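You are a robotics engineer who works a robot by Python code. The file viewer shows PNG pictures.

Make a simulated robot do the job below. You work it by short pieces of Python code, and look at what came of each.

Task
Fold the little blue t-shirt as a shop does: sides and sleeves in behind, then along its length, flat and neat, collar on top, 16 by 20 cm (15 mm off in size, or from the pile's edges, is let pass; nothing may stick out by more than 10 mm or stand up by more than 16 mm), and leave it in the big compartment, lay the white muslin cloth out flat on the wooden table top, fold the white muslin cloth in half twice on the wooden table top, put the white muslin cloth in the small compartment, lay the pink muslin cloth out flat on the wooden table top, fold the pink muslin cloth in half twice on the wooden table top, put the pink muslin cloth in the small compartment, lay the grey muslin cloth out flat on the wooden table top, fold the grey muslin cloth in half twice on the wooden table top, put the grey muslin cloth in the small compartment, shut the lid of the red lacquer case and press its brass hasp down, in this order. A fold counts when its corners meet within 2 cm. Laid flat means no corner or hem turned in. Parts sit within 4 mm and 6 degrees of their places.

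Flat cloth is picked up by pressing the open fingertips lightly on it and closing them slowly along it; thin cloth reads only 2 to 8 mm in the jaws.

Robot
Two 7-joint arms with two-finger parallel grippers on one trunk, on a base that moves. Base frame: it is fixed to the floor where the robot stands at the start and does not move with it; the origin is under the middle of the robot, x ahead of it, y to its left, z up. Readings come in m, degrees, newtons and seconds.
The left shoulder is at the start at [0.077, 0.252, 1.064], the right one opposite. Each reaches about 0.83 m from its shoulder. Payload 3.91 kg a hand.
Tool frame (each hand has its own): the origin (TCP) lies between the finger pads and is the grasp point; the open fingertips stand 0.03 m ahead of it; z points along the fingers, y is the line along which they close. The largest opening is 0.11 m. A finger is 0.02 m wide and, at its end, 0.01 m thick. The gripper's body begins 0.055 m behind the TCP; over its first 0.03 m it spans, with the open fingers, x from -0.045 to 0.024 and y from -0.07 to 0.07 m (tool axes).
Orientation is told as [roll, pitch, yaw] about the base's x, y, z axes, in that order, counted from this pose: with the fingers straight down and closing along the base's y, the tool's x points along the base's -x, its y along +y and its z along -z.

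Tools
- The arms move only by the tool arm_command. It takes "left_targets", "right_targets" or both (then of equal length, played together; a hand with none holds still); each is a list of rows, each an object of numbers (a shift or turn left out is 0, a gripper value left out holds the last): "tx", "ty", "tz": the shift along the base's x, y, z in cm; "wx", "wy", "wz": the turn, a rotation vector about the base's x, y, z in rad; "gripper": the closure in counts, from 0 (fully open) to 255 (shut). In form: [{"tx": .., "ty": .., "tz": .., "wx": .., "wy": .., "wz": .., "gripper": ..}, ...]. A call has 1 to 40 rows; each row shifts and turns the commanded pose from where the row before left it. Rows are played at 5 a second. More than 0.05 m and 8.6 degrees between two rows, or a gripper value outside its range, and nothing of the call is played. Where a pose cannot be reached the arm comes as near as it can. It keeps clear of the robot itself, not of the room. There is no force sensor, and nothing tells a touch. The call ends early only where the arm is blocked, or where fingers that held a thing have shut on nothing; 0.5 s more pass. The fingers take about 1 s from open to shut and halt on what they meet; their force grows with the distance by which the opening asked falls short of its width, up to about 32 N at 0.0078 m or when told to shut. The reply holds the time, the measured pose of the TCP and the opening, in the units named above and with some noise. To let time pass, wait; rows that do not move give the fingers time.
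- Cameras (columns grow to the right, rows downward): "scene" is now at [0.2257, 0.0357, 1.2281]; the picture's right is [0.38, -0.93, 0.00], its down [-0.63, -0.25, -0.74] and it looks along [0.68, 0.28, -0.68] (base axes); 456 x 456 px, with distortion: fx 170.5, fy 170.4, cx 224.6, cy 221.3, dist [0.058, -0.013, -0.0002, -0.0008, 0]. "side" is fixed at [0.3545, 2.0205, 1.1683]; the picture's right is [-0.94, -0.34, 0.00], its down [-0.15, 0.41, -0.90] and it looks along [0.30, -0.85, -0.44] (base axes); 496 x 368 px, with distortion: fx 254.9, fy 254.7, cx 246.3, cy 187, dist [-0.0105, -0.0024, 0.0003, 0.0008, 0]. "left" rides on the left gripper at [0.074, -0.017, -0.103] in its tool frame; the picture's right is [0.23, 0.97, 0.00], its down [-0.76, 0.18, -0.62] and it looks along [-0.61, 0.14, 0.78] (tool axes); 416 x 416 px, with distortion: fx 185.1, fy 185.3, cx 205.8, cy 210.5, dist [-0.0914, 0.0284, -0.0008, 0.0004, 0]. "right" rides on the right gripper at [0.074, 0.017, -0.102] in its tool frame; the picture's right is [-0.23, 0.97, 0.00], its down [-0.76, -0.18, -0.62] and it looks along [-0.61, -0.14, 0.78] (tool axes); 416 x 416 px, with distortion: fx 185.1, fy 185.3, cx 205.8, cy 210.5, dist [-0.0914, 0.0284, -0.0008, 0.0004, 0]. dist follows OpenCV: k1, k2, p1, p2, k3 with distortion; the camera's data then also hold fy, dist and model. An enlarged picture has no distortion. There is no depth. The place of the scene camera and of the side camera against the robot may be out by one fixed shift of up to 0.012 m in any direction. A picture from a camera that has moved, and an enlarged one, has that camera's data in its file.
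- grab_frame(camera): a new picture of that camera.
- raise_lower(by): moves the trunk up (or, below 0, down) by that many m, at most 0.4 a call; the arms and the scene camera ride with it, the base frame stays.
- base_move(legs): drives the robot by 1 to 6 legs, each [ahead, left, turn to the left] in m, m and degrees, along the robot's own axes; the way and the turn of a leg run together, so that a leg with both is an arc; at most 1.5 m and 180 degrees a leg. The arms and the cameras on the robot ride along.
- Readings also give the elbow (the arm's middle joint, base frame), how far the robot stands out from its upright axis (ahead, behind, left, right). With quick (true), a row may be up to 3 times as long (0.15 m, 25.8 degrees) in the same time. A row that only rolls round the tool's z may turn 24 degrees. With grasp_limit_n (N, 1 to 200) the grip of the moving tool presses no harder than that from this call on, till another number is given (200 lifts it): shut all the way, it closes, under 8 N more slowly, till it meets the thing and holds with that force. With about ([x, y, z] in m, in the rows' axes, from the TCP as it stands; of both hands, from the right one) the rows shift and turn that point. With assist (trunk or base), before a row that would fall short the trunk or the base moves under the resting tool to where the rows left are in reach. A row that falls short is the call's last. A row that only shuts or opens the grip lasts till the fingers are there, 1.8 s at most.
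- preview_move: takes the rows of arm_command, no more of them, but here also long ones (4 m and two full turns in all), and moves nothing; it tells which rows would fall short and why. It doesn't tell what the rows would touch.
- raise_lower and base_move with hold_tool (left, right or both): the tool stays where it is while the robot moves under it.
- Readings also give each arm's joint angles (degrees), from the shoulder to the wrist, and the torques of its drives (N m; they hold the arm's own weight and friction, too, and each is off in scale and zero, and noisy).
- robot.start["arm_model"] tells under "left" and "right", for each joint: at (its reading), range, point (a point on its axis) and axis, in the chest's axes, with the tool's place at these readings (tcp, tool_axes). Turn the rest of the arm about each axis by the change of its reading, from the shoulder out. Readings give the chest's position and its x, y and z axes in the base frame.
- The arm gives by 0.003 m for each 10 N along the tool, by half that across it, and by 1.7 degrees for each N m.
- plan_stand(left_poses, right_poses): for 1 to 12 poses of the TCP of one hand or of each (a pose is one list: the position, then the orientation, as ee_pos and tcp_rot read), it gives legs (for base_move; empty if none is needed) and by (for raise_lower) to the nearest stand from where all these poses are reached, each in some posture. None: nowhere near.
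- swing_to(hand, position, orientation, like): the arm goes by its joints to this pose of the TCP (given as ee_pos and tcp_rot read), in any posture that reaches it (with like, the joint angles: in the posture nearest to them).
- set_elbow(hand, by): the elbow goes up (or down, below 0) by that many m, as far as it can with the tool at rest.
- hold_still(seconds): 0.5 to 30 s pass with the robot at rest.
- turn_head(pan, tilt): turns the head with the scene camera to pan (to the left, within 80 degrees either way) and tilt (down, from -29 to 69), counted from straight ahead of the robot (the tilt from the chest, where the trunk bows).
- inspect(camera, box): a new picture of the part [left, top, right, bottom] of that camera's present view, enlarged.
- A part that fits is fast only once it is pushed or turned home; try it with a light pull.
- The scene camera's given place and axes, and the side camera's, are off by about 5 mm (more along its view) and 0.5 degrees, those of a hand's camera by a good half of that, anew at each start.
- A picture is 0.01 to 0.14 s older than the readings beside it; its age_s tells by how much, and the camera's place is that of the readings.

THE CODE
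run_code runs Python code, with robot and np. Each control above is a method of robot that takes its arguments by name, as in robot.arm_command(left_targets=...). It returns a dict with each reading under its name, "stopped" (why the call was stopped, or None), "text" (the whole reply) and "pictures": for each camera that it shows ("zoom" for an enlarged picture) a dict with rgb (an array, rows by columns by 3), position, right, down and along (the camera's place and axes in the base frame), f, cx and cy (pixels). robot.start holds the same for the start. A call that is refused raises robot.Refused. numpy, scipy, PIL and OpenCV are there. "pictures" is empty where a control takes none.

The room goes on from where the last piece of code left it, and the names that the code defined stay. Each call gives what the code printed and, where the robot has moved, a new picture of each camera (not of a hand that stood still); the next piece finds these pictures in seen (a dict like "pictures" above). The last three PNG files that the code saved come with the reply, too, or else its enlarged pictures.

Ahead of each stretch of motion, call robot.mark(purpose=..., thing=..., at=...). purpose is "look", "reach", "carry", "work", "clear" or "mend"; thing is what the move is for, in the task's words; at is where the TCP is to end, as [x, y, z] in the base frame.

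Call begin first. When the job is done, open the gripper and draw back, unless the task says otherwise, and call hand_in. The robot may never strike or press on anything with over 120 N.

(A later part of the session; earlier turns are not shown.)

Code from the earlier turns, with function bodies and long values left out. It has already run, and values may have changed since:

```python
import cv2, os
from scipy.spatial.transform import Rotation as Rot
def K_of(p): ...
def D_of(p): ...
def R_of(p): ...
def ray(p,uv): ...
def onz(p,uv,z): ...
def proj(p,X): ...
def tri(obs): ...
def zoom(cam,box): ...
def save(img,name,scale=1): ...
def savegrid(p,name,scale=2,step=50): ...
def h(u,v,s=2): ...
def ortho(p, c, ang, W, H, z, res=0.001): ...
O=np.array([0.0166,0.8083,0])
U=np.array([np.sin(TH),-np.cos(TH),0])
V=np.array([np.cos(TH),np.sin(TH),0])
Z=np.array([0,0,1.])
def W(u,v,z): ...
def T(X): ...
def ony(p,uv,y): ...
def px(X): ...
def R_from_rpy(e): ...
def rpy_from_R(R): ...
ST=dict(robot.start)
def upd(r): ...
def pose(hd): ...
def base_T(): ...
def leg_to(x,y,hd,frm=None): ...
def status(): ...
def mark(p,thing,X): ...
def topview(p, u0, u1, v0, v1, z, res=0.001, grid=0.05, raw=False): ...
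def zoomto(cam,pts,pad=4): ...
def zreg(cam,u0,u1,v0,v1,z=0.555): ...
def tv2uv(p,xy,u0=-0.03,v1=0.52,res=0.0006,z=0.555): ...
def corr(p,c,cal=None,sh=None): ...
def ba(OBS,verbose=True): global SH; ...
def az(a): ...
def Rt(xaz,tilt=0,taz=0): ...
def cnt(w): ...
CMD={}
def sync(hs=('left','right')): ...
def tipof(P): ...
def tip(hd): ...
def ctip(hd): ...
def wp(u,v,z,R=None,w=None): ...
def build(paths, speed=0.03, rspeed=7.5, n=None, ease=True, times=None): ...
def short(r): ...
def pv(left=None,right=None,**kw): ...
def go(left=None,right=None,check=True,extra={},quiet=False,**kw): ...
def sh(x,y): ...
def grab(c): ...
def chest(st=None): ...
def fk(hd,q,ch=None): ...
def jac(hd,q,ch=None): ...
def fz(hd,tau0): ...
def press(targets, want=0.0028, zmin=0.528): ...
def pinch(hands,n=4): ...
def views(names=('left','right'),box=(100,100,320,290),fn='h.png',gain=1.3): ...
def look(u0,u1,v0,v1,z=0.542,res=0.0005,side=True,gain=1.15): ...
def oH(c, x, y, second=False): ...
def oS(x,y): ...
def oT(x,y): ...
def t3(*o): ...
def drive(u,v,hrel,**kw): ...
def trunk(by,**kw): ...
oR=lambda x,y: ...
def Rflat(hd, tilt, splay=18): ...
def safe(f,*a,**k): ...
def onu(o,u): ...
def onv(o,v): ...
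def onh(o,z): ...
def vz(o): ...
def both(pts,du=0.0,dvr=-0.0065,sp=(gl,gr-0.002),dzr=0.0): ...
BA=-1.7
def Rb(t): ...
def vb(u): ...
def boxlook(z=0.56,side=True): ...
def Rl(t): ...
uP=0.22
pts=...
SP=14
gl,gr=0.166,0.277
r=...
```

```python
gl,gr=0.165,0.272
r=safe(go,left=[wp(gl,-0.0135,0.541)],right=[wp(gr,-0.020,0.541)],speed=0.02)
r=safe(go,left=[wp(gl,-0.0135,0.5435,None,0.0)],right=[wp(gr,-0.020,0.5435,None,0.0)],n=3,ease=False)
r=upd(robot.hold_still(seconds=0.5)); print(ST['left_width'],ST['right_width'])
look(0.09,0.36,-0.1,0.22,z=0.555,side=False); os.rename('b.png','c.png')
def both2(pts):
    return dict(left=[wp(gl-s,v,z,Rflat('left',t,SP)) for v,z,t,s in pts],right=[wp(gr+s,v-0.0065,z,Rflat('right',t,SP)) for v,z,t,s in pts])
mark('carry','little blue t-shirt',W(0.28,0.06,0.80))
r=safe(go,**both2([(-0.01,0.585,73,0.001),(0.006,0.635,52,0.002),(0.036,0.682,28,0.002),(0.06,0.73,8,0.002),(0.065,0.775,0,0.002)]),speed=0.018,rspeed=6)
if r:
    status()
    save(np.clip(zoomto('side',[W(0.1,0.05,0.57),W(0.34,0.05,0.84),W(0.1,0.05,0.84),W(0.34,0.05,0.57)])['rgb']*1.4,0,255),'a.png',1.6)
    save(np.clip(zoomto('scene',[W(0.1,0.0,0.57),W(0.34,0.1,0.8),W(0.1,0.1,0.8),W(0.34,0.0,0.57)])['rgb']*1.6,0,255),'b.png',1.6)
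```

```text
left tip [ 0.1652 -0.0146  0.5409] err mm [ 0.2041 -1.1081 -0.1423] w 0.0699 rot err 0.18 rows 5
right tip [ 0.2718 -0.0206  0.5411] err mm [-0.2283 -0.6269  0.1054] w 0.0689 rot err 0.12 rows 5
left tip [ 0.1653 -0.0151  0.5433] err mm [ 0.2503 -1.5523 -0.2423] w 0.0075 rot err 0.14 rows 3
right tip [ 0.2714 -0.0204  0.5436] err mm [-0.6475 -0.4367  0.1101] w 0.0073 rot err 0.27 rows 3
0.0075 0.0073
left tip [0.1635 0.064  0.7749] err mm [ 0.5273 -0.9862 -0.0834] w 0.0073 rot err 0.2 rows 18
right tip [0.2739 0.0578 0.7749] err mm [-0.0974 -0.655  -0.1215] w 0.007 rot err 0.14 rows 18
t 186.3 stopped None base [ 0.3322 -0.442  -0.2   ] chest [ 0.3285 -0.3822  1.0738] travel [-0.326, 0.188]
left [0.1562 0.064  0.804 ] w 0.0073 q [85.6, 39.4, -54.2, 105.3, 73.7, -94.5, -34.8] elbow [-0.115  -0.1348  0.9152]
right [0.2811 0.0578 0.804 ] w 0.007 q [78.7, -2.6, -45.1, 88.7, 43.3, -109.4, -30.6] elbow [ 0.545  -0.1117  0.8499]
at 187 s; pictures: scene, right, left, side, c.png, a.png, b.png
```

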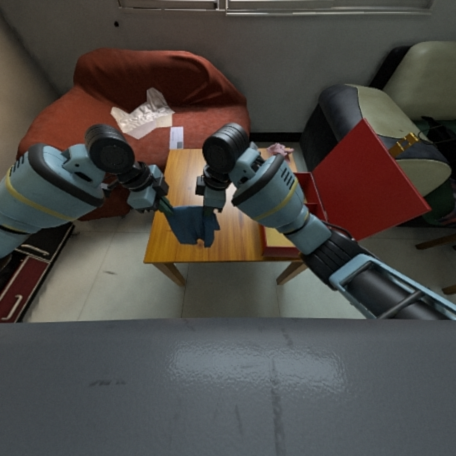

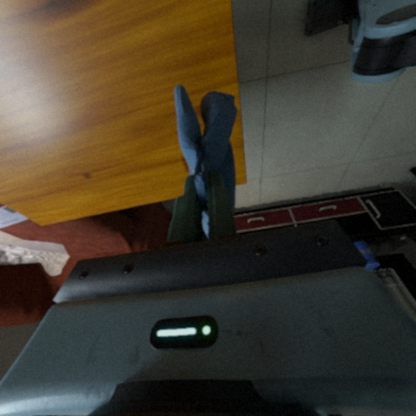

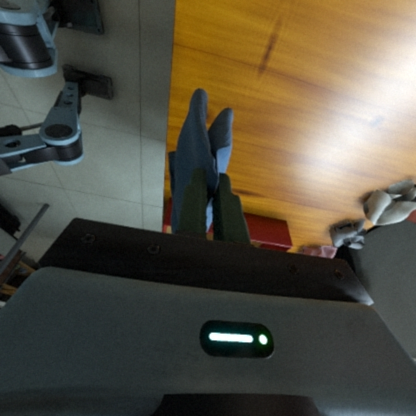

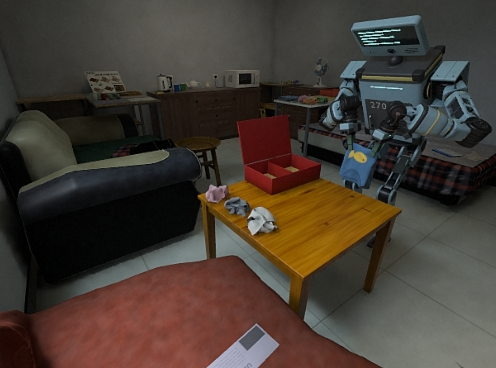

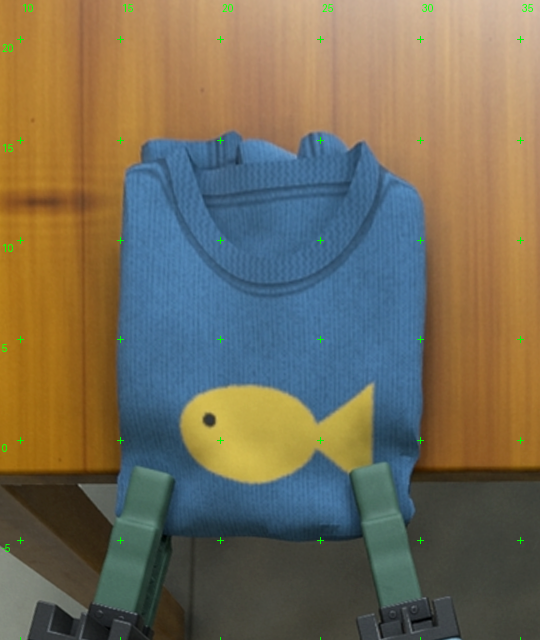

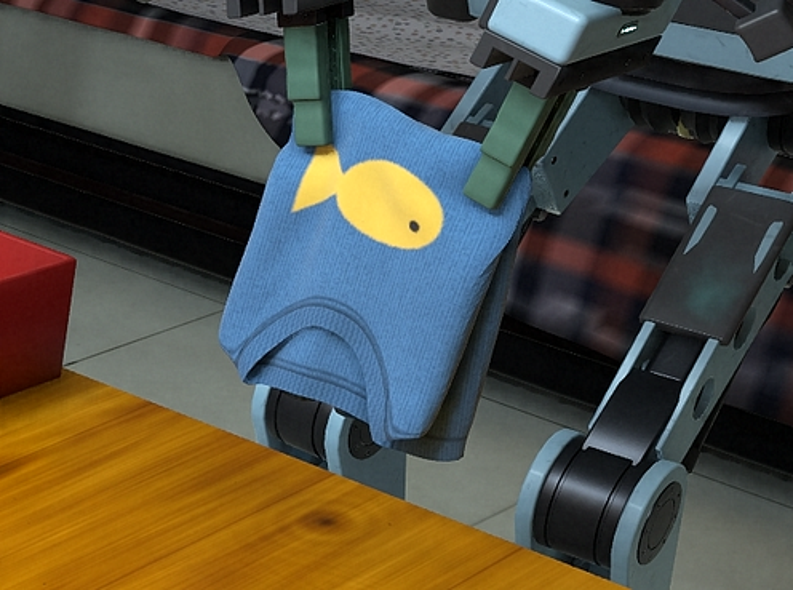

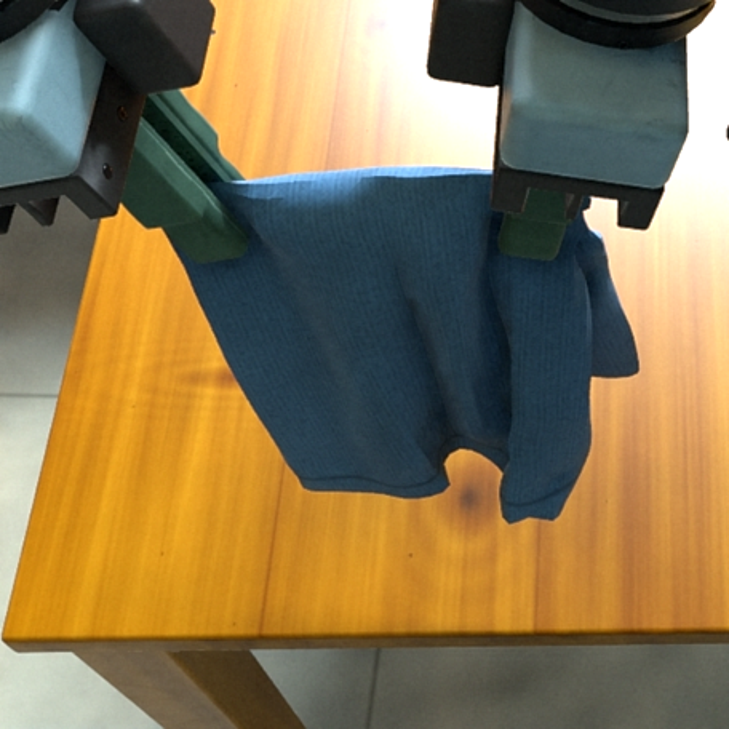

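```python
BASEP={hd:(tipof(CMD[hd]),CMD[hd][1]) for hd in CMD}
def pairrot(ang,twl=0,twr=0,shift=np.zeros(3),axis=V):
    c=(BASEP['left'][0]+BASEP['right'][0])/2; Q=Rot.from_rotvec(axis*np.radians(ang)).as_matrix(); out={}
    for hd,tw in(('left',twl),('right',twr)):
        p,R=BASEP[hd]; out[hd]=(c+Q@(p-c)+shift,Q@Rot.from_rotvec(V*np.radians(tw)).as_matrix()@R,None)
    return out
print(T(O+Rot.from_rotvec(V*np.radians(30)).as_matrix()@U))
mark('mend','little blue t-shirt',W(0.29,0.058,0.79))
a=pairrot(32,0,-8,shift=Z*0.01)
r=safe(go,left=[a['left']],right=[a['right']],rspeed=7)
def hanglook():
    save(np.clip(zoomto('side',[W(0.08,0.05,0.57),W(0.34,0.05,0.84),W(0.08,0.05,0.84),W(0.34,0.05,0.57)])['rgb']*1.4,0,255),'a.png',1.6)
    save(np.clip(zoomto('scene',[W(0.08,0.0,0.57),W(0.34,0.1,0.8),W(0.08,0.1,0.8),W(0.34,0.0,0.57)])['rgb']*1.8,0,255),'b.png',1.6)
if r: status(); hanglook()
```

```text
[ 0.866  0.    -0.5  ]
left tip [0.1717 0.0646 0.814 ] err mm [ 0.2194 -0.3568 -0.4422] w 0.0073 rot err 0.1 rows 7
right tip [0.2657 0.0584 0.7559] err mm [ 0.1614 -0.0704  0.2703] w 0.007 rot err 0.18 rows 7
t 188.6 stopped None base [ 0.3322 -0.442  -0.2   ] chest [ 0.3285 -0.3821  1.0736] travel [-0.326, 0.188]
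left [0.1809 0.0647 0.8425] w 0.0073 q [113.0, 26.4, -84.9, 99.1, 76.3, -109.4, -18.8] elbow [-0.0438 -0.057   1.0159]
right [0.2842 0.0584 0.7795] w 0.007 q [67.8, 4.7, -38.1, 94.3, 53.8, -89.7, -38.9] elbow [ 0.5896 -0.153   0.806 ]
at 189 s; pictures: scene, right, left, side, a.png, b.png
```

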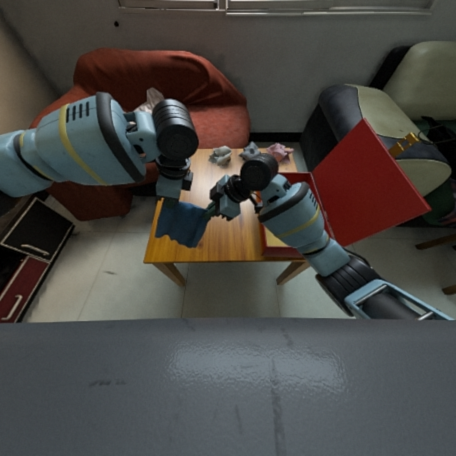

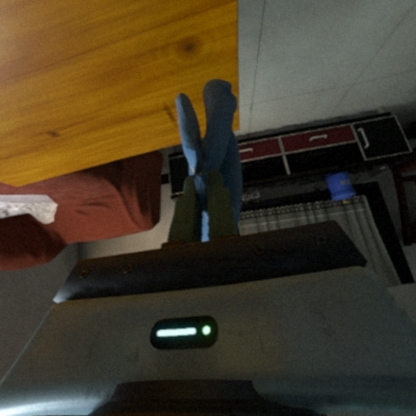

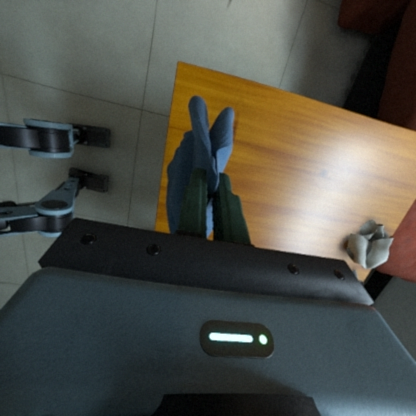

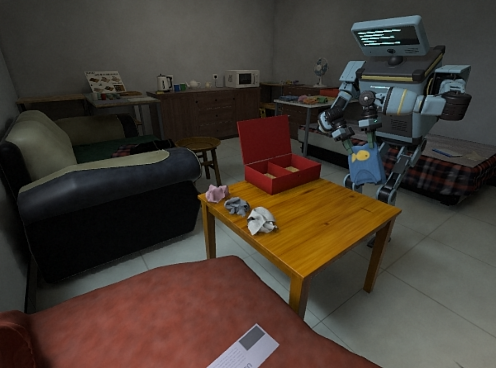

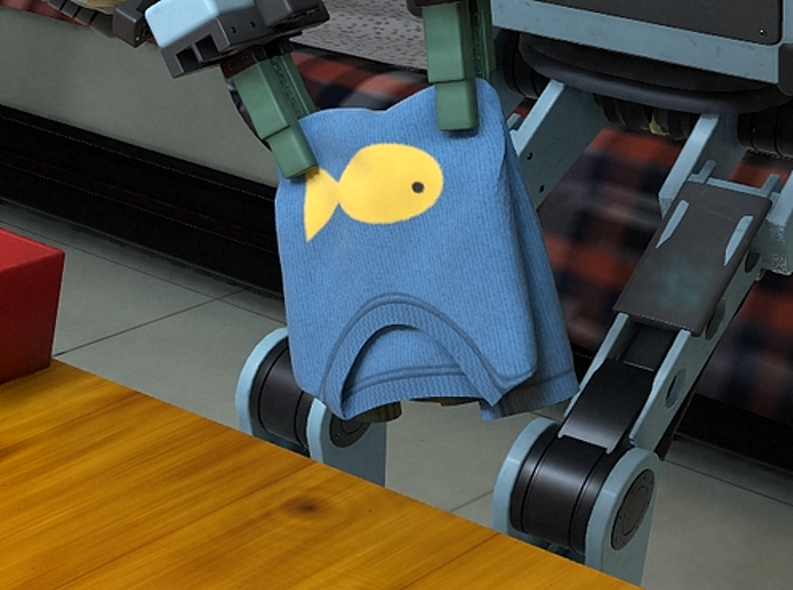

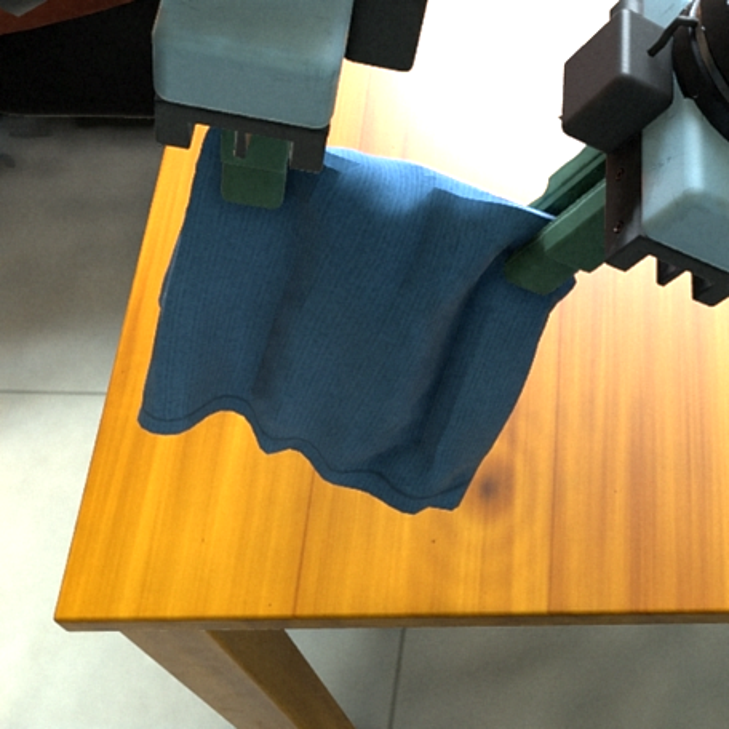

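```python
a=pairrot(0,3,-4,shift=Z*0.055)
a['left']=(a['left'][0]-0.001*U,)+a['left'][1:]; a['right']=(a['right'][0]+0.001*U,)+a['right'][1:]
r=safe(go,left=[a['left']],right=[a['right']],rspeed=6)
if r: status(); hanglook(); views(box=(120,50,300,230),gain=1.6)
```

```text
left tip [0.1623 0.0645 0.8298] err mm [ 0.3432 -0.4732 -0.2486] w 0.0073 rot err 0.2 rows 7
right tip [0.2746 0.0588 0.83  ] err mm [-0.429   0.2584  0.0291] w 0.007 rot err 0.36 rows 7
t 191.3 stopped None base [ 0.3322 -0.442  -0.2   ] chest [ 0.3285 -0.3822  1.074 ] travel [-0.326, 0.188]
left [0.1566 0.0644 0.8592] w 0.0073 q [107.5, 43.6, -74.0, 106.5, 86.6, -88.7, -28.7] elbow [-0.1312 -0.1097  1.005 ]
right [0.2796 0.0587 0.8596] w 0.007 q [93.5, 1.1, -55.8, 87.9, 59.3, -108.7, -19.8] elbow [ 0.563  -0.0653  0.9179]
at 192 s; pictures: scene, right, left, side, a.png, b.png, h.png
```

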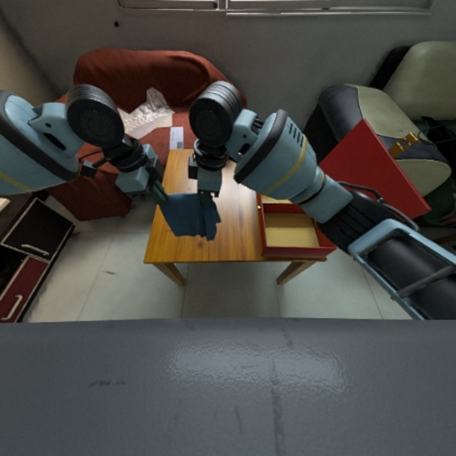

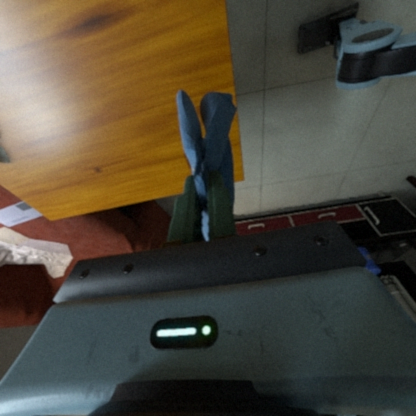

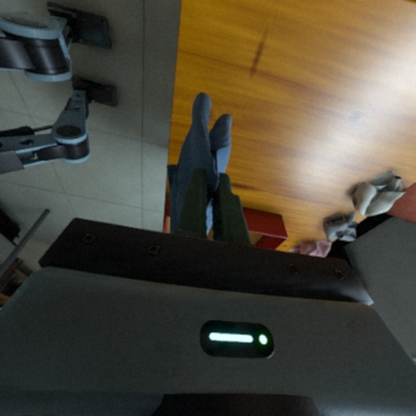

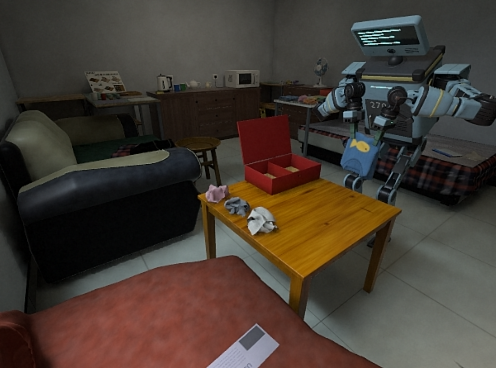

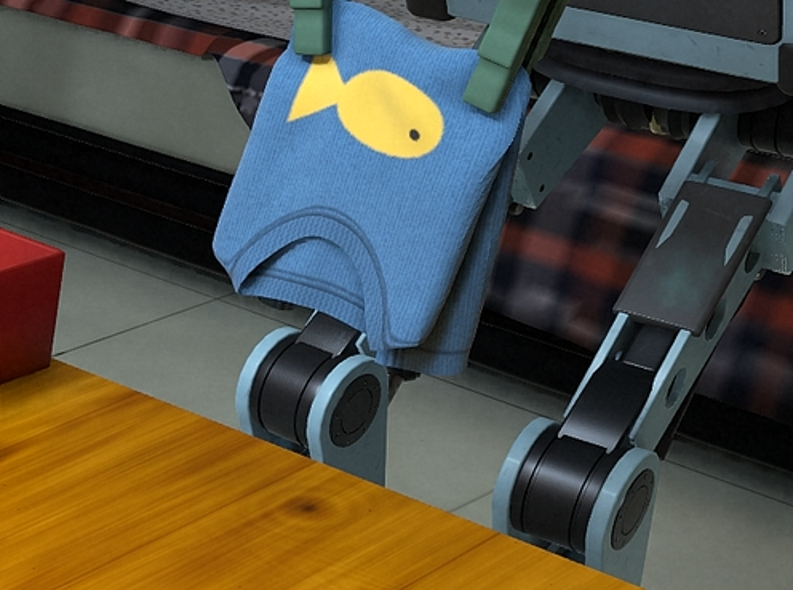

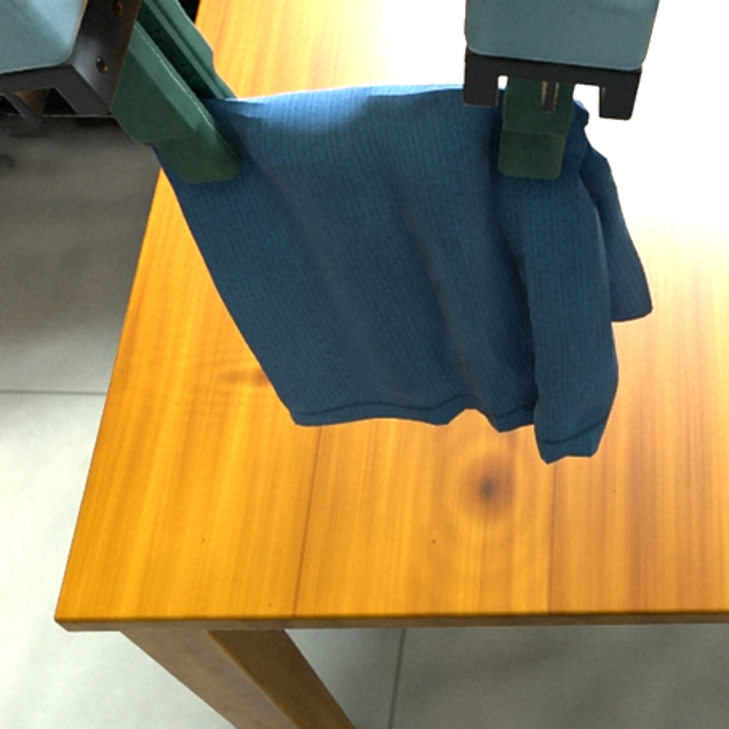

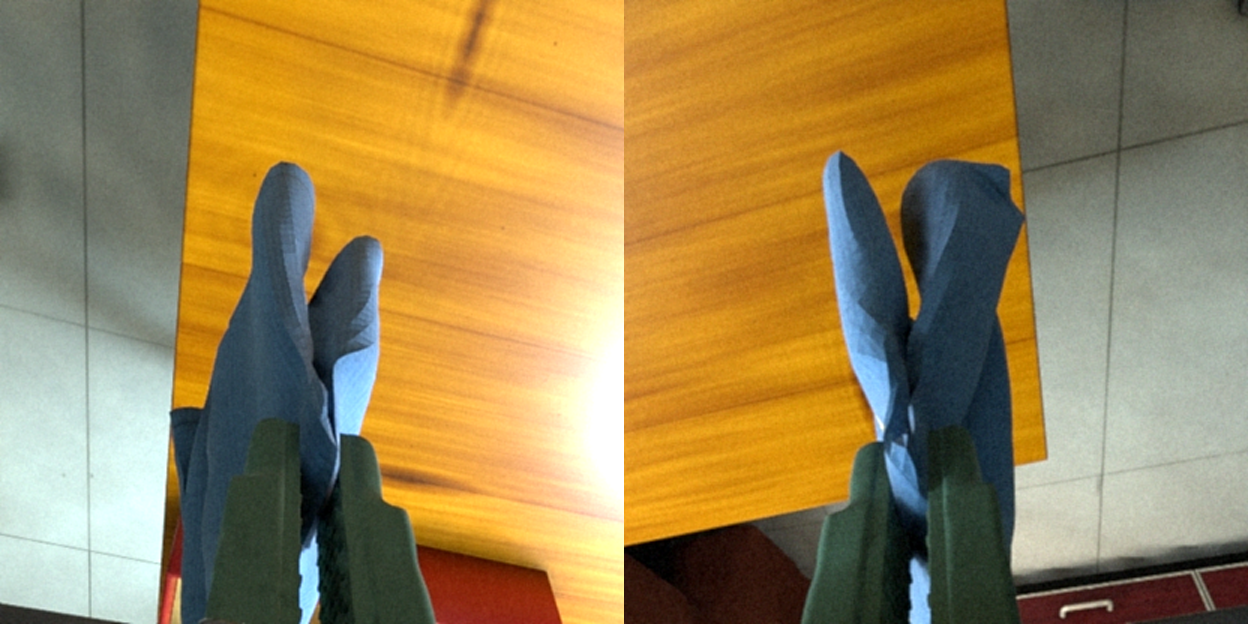

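```python
zs=zoomto('side',[W(0.08,0.05,0.57),W(0.34,0.05,0.84),W(0.08,0.05,0.84),W(0.34,0.05,0.57)]); zs=corr(zs,'side')
zc=corr(zoomto('scene',[W(0.08,0.0,0.57),W(0.34,0.1,0.8),W(0.08,0.1,0.8),W(0.34,0.0,0.57)]),'scene')
s_=lambda x,y:(zs,h(x,y,1.6)); c_=lambda x,y:(zc,h(x,y,1.6))
print('hem left',t3(s_(466,373),c_(297,425)),t3(c_(297,425),oH('left',285,163)))
print('hem right',t3(c_(598,455),oH('right',1006,167,True)),'lobe',t3(c_(547,463),oH('right',1025,213,True)),t3(c_(547,463),oH('left',171,410)))
print('hem right back',onh(oH('right',925,163,True),0.665))
print('shoulder right',t3(s_(214,252),c_(651,310)),t3(c_(651,310),oH('right',838,151,True)))
print('shoulder left',t3(s_(421,345),oH('left',366,236)))
print('neck',onv(s_(236,293),0.08),onv(s_(381,366),0.08))
for xy in((410,419),(445,425),(470,408),(500,432),(535,427),(547,463),(598,455)): print(xy,onh(c_(*xy),0.665))
z2=zoomto('scene',[W(0.2,0.0,0.65),W(0.32,0.1,0.8),W(0.2,0.1,0.8),W(0.32,0.0,0.65)]); save(np.clip(z2['rgb']*2.6,0,255),'b.png',1.6)
```

```text
hem left (array([0.1511, 0.0404, 0.6541]), array([0.7, 0.7])) (array([0.1504, 0.0438, 0.6503]), array([2., 2.]))
hem right (array([0.2889, 0.0126, 0.6784]), array([0.5, 0.5])) lobe (array([0.2691, 0.0076, 0.6795]), array([2.3, 2.3])) (array([0.2678, 0.0092, 0.6808]), array([1.2, 1.2]))
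hem right back [0.2946 0.0435 0.665 ]
shoulder right (array([0.3118, 0.0765, 0.693 ]), array([1., 1.])) (array([0.3123, 0.0734, 0.6959]), array([1.5, 1.5]))
shoulder left (array([0.1616, 0.0837, 0.6802]), array([0.7, 0.7]))
neck [0.2903 0.08   0.6723] [0.1855 0.08   0.6574]
(410, 419) [0.2037 0.0373 0.665 ]
(445, 425) [0.2195 0.0342 0.665 ]
(470, 408) [0.2299 0.0425 0.665 ]
(500, 432) [0.244  0.0306 0.665 ]
(535, 427) [0.2593 0.0329 0.665 ]
(547, 463) [0.2654 0.0155 0.665 ]
(598, 455) [0.2875 0.0191 0.665 ]
at 192 s; pictures: b.png
```

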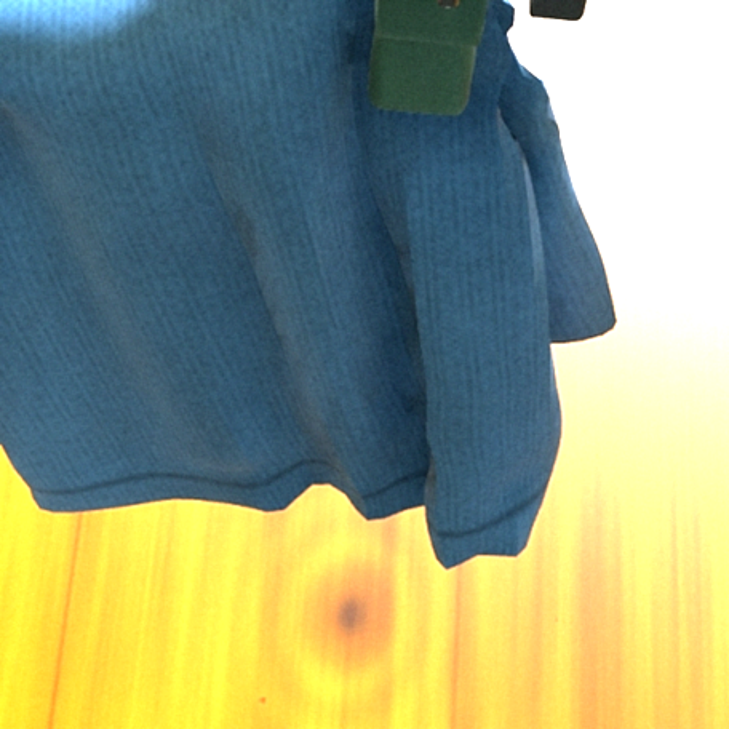

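```python
mark('carry','little blue t-shirt',W(0.60,0.05,0.87))
a=pairrot(6,3,-4,shift=Z*0.07)
a['left']=(a['left'][0]-0.001*U,)+a['left'][1:]; a['right']=(a['right'][0]+0.001*U,)+a['right'][1:]
r=safe(go,left=[a['left']],right=[a['right']],rspeed=6)
# the pair in its own frame: x along the fold, y the way the collar side faces, z up
c0=(tipof(CMD['left'])+tipof(CMD['right']))/2; F0=np.c_[U,V,Z]
PAIR={hd:(F0.T@(tipof(CMD[hd])-c0),F0.T@CMD[hd][1]) for hd in CMD}
def pairpose(u,v,z,yaw,tilt):
    F=np.c_[az(yaw-90),az(yaw),Z]; F=Rot.from_rotvec(az(yaw-90)*np.radians(tilt)).as_matrix()@F
    return {hd:(W(u,v,z)+F@PAIR[hd][0],F@PAIR[hd][1],None) for hd in PAIR}
def pairpath(pts):
    ps=[pairpose(*p) for p in pts]; return dict(left=[p['left'] for p in ps],right=[p['right'] for p in ps])
drive(0.22,-0.29,-60); status(); print(tip('left'),tip('right'))
pv(**pairpath([(0.625,0.107,0.835,BA,5),(0.66,0.108,0.76,BA,15),(0.69,0.107,0.728,BA,22),(0.65,0.109,0.675,BA,25),(0.60,0.11,0.635,BA,22),(0.56,0.112,0.598,BA,14),(0.536,0.112,0.568,BA,8)]),speed=0.02)
```

```text
left tip [0.1621 0.0645 0.8505] err mm [-0.1562 -0.5419 -0.2871] w 0.0073 rot err 0.1 rows 3
right tip [0.2738 0.0584 0.8384] err mm [-0.8631 -0.075  -0.7794] w 0.007 rot err 0.32 rows 3
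t 196.7 stopped None base [  0.2133  -0.2908 -59.6   ] chest [ 0.2677 -0.2604  1.0744] travel [-0.327, 0.188]
left [0.5668 0.1118 0.8803] w 0.007 q [111.5, 40.5, -75.3, 106.0, 86.3, -95.0, -25.5] elbow [0.2887 0.2691 1.021 ]
right [0.6244 0.003  0.8677] w 0.0068 q [94.7, 5.4, -56.9, 91.0, 65.1, -102.3, -18.5] elbow [ 0.6749 -0.3216  0.9239]
[0.5682 0.1096 0.8504] [0.6203 0.01   0.8388]
preview 24 rows: every row is in reach
at 197 s; pictures: scene, right, left, side
```

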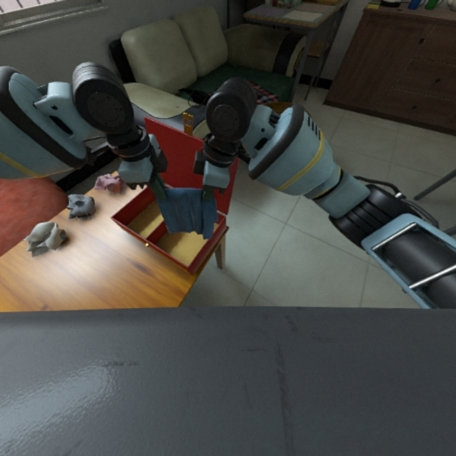

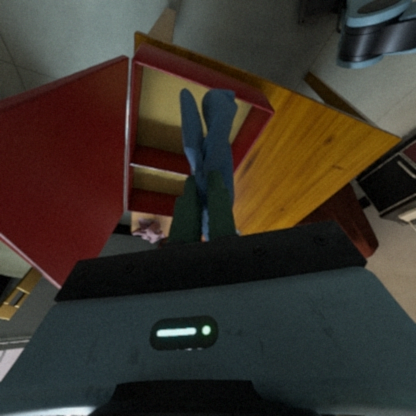

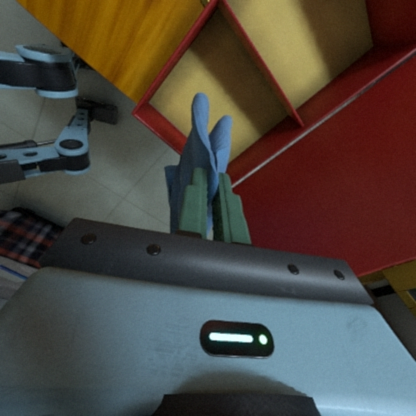

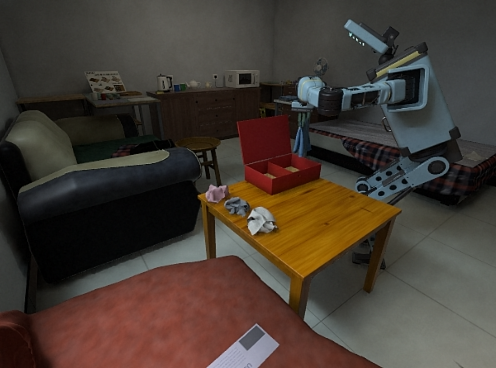

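```python
mark('carry','little blue t-shirt',W(0.53,0.06,0.595))
r=safe(go,**pairpath([(0.61,0.085,0.84,14,3),(0.635,0.109,0.825,BA,7)]),speed=0.02,rspeed=5)
def hang2():
    global zs,zc
    zs=corr(zoomto('side',[W(0.47,0.0,0.55),W(0.75,0.22,0.55),W(0.5,0.1,0.86),W(0.75,0.1,0.86)]),'side'); save(np.clip(zs['rgb']*1.5,0,255),'a.png',1.6)
    zc=corr(zoomto('scene',[W(0.47,0.0,0.55),W(0.72,0.22,0.55),W(0.47,0.22,0.63),W(0.66,0.0,0.8),W(0.66,0.2,0.8)]),'scene'); save(np.clip(zc['rgb']*1.8,0,255),'b.png',1.6)
    views(box=(90,20,330,260),gain=1.6)
if r: status(); hang2()
```

```text
left tip [0.6395 0.1649 0.8315] err mm [ 0.3311 -0.204   0.381 ] w 0.007 rot err 0.21 rows 9
right tip [0.6303 0.0533 0.8189] err mm [-0.4727  0.3569  0.0501] w 0.0068 rot err 0.12 rows 9
t 199.1 stopped None base [  0.2133  -0.2905 -59.7   ] chest [ 0.2675 -0.2603  1.0749] travel [-0.327, 0.188]
left [0.636  0.1677 0.8612] w 0.007 q [110.7, 35.3, -75.3, 86.1, 83.0, -89.2, -73.1] elbow [0.3145 0.2549 1.0151]
right [0.6266 0.045  0.8475] w 0.0068 q [95.8, 0.2, -64.3, 88.1, 49.1, -98.3, 14.0] elbow [ 0.6595 -0.2935  0.9279]
at 200 s; pictures: scene, right, left, side, a.png, b.png, h.png
```

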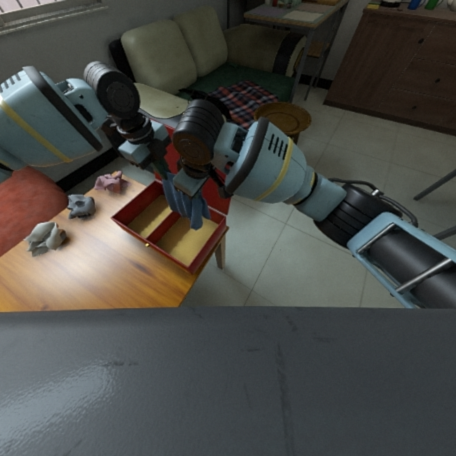

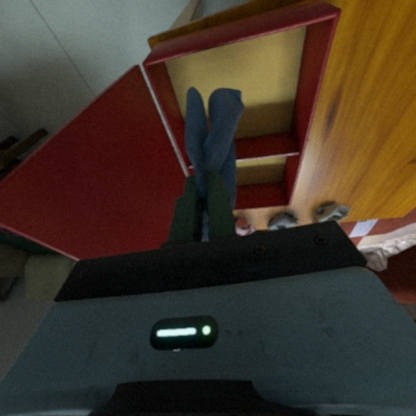

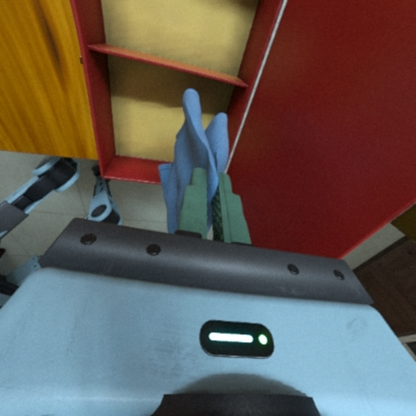

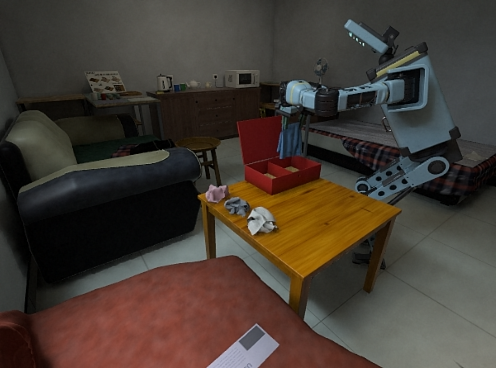

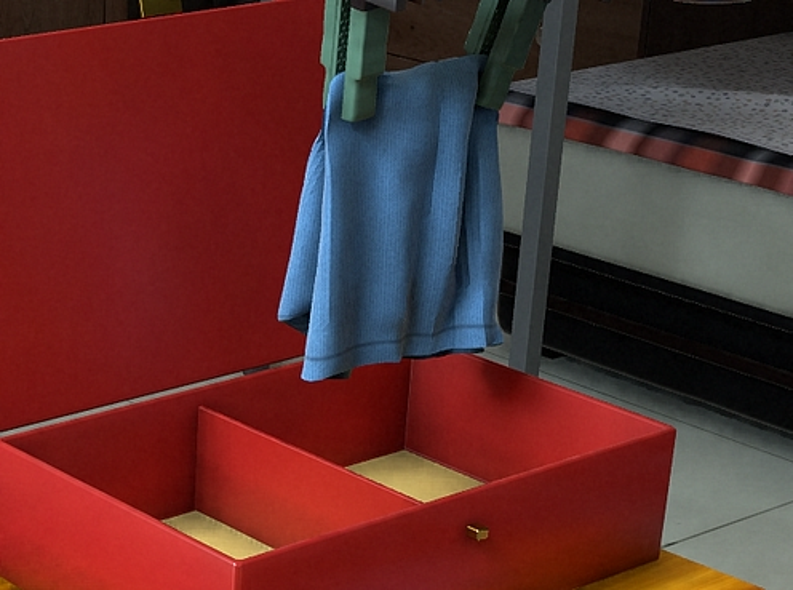

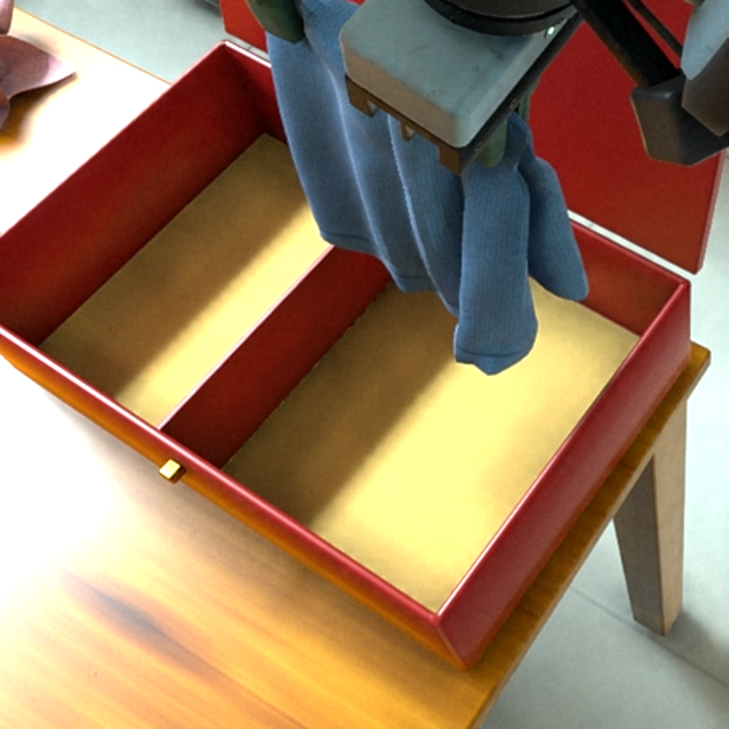

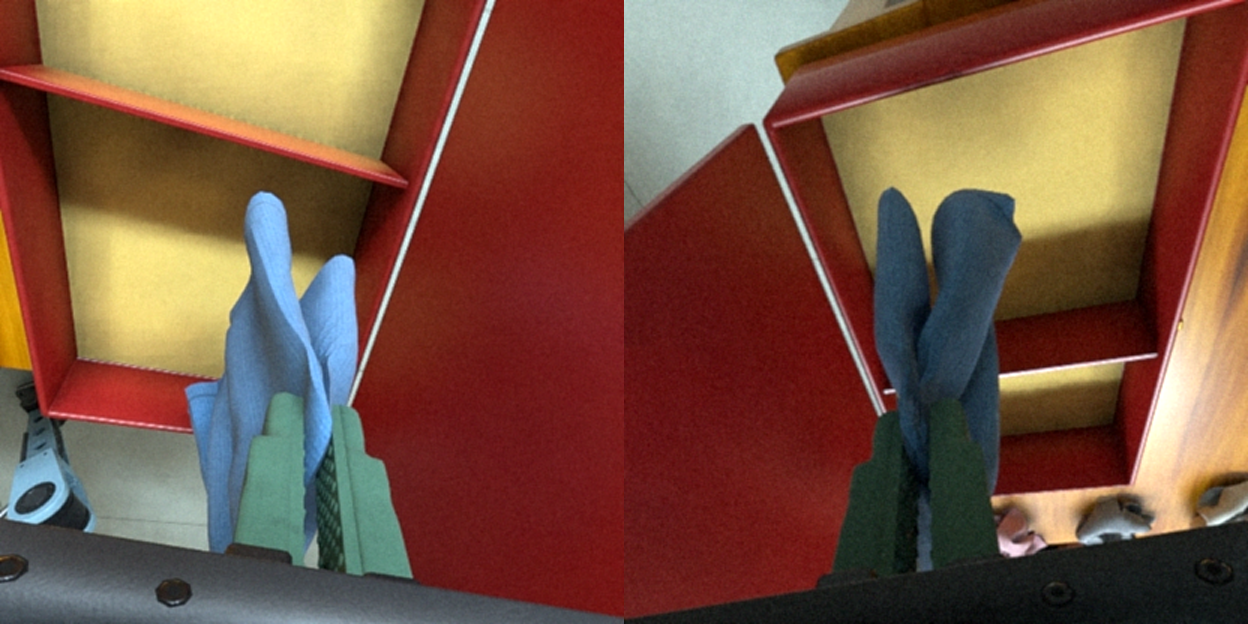

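```python
s_=lambda x,y:(zs,h(x,y,1.6)); c_=lambda x,y:(zc,h(x,y,1.6))
print('hem left',t3(s_(304,379),c_(327,242),oH('left',263,193)))
print('hem right',t3(c_(490,375),oH('right',1013,198,True)),'lobe',t3(c_(456,360),oH('right',1021,238,True),oH('left',187,386)))
print('shoulder right',t3(c_(585,298),oH('right',891,187,True)))
print('shoulder left',t3(s_(278,319),oH('left',343,255)))
print('right cam: near wall inner',onh(oH('right',960,76,True),0.629),'left cam: divider',onh(oH('left',240,140),0.618))
```

```text
hem left (array([0.624 , 0.1966, 0.6555]), array([7.9, 7.6, 0.8]))
hem right (array([0.5904, 0.0551, 0.6618]), array([0.4, 0.4])) lobe (array([0.5872, 0.0745, 0.6656]), array([0.5, 0.9, 1. ]))
shoulder right (array([0.6476, 0.0299, 0.6797]), array([0.1, 0.1]))
shoulder left (array([0.67  , 0.184 , 0.6874]), array([2., 2.]))
right cam: near wall inner [0.6102 0.0092 0.629 ] left cam: divider [0.6087 0.2135 0.618 ]
at 200 s; pictures: none, as the robot has not moved
```

```python
r=safe(go,**pairpath([(0.65,0.106,0.768,BA+5,12),(0.668,0.1055,0.74,BA+7,17),(0.706,0.105,0.727,BA+7,23)]),speed=0.015)
if r: status(); hang2()
```

```text
left tip [0.7019 0.1608 0.7336] err mm [ 0.3701 -0.2197  0.0359] w 0.007 rot err 0.27 rows 11
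right tip [0.7109 0.0491 0.7208] err mm [0.407 0.073 0.419] w 0.0068 rot err 0.27 rows 11
t 202.6 stopped None base [  0.2132  -0.2906 -59.7   ] chest [ 0.2675 -0.2602  1.0749] travel [-0.327, 0.188]
left [0.6901 0.1622 0.7612] w 0.007 q [99.7, 32.7, -77.5, 82.6, 66.7, -64.8, -66.7] elbow [0.3152 0.2391 0.958 ]
right [0.7005 0.0398 0.7474] w 0.0068 q [91.3, 5.8, -74.4, 81.3, 34.3, -81.2, 1.8] elbow [ 0.6625 -0.326   0.9   ]
at 203 s; pictures: scene, right, left, side, a.png, b.png, h.png
```

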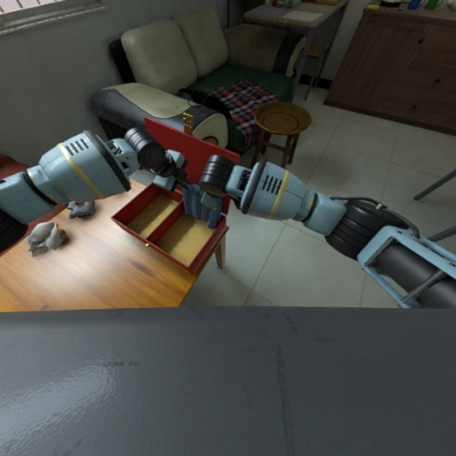

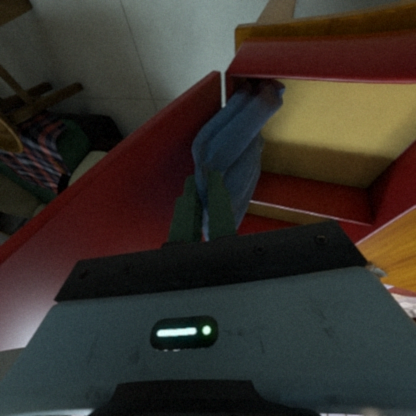

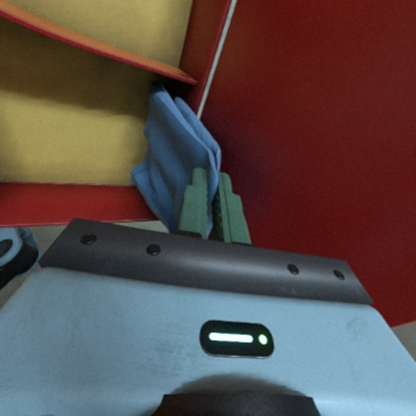

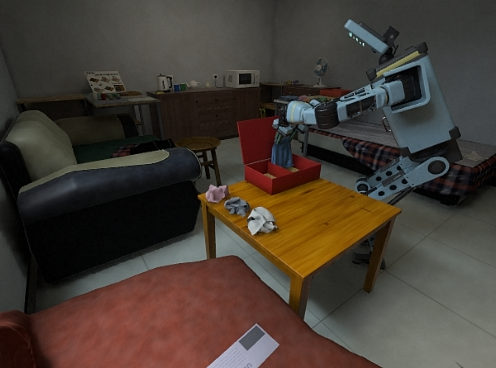

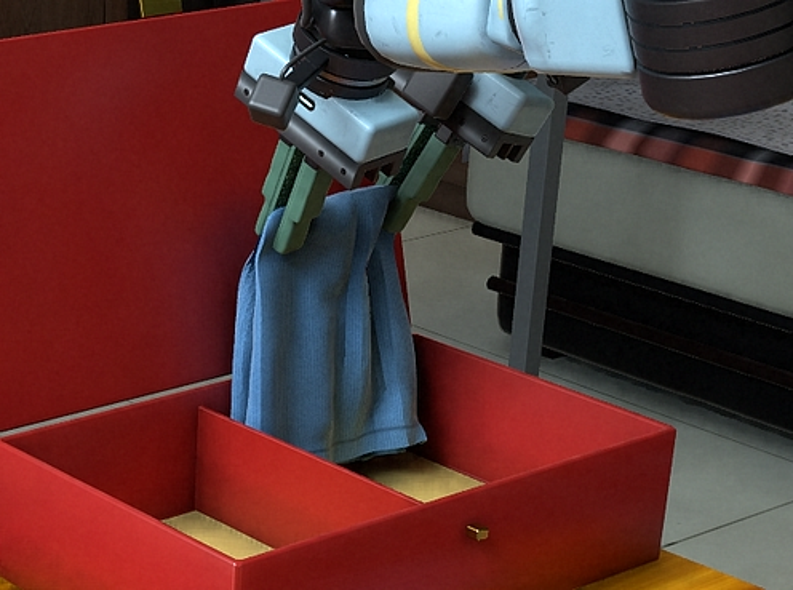

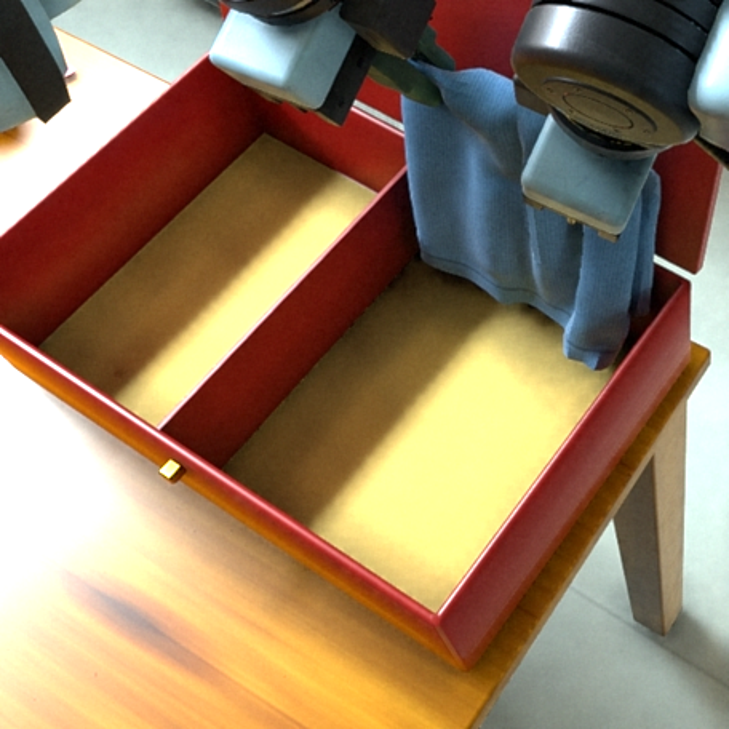

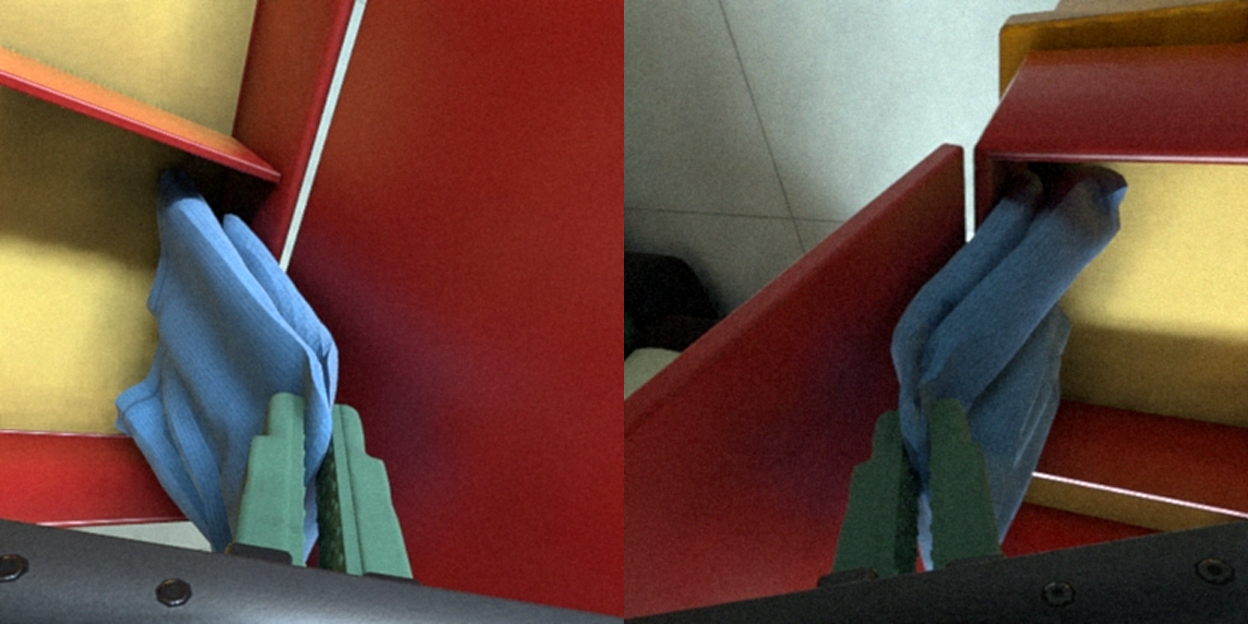

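```python
r=safe(go,**pairpath([(0.692,0.1055,0.712,BA+7,21),(0.657,0.1065,0.702,BA+6,22),(0.622,0.1075,0.678,BA+5,27),(0.598,0.108,0.64,BA+4,30)]),speed=0.015)
if r: status(); hang2()
```

```text
left tip [0.5955 0.164  0.6467] err mm [-0.2006 -0.1495  0.0026] w 0.007 rot err 0.23 rows 12
right tip [0.6    0.0523 0.6338] err mm [-0.337   0.4419  0.4026] w 0.0068 rot err 0.21 rows 12
t 205.9 stopped None base [  0.2132  -0.2906 -59.7   ] chest [ 0.2674 -0.2602  1.0741] travel [-0.327, 0.188]
left [0.5804 0.1661 0.6725] w 0.007 q [84.8, 49.8, -80.2, 101.0, 52.7, -46.8, -61.8] elbow [0.2019 0.2658 0.9241]
right [0.5859 0.0435 0.6587] w 0.0068 q [81.9, -3.2, -88.3, 80.8, 16.0, -83.8, 20.9] elbow [ 0.6032 -0.3002  0.8498]
at 206 s; pictures: scene, right, left, side, a.png, b.png, h.png
```

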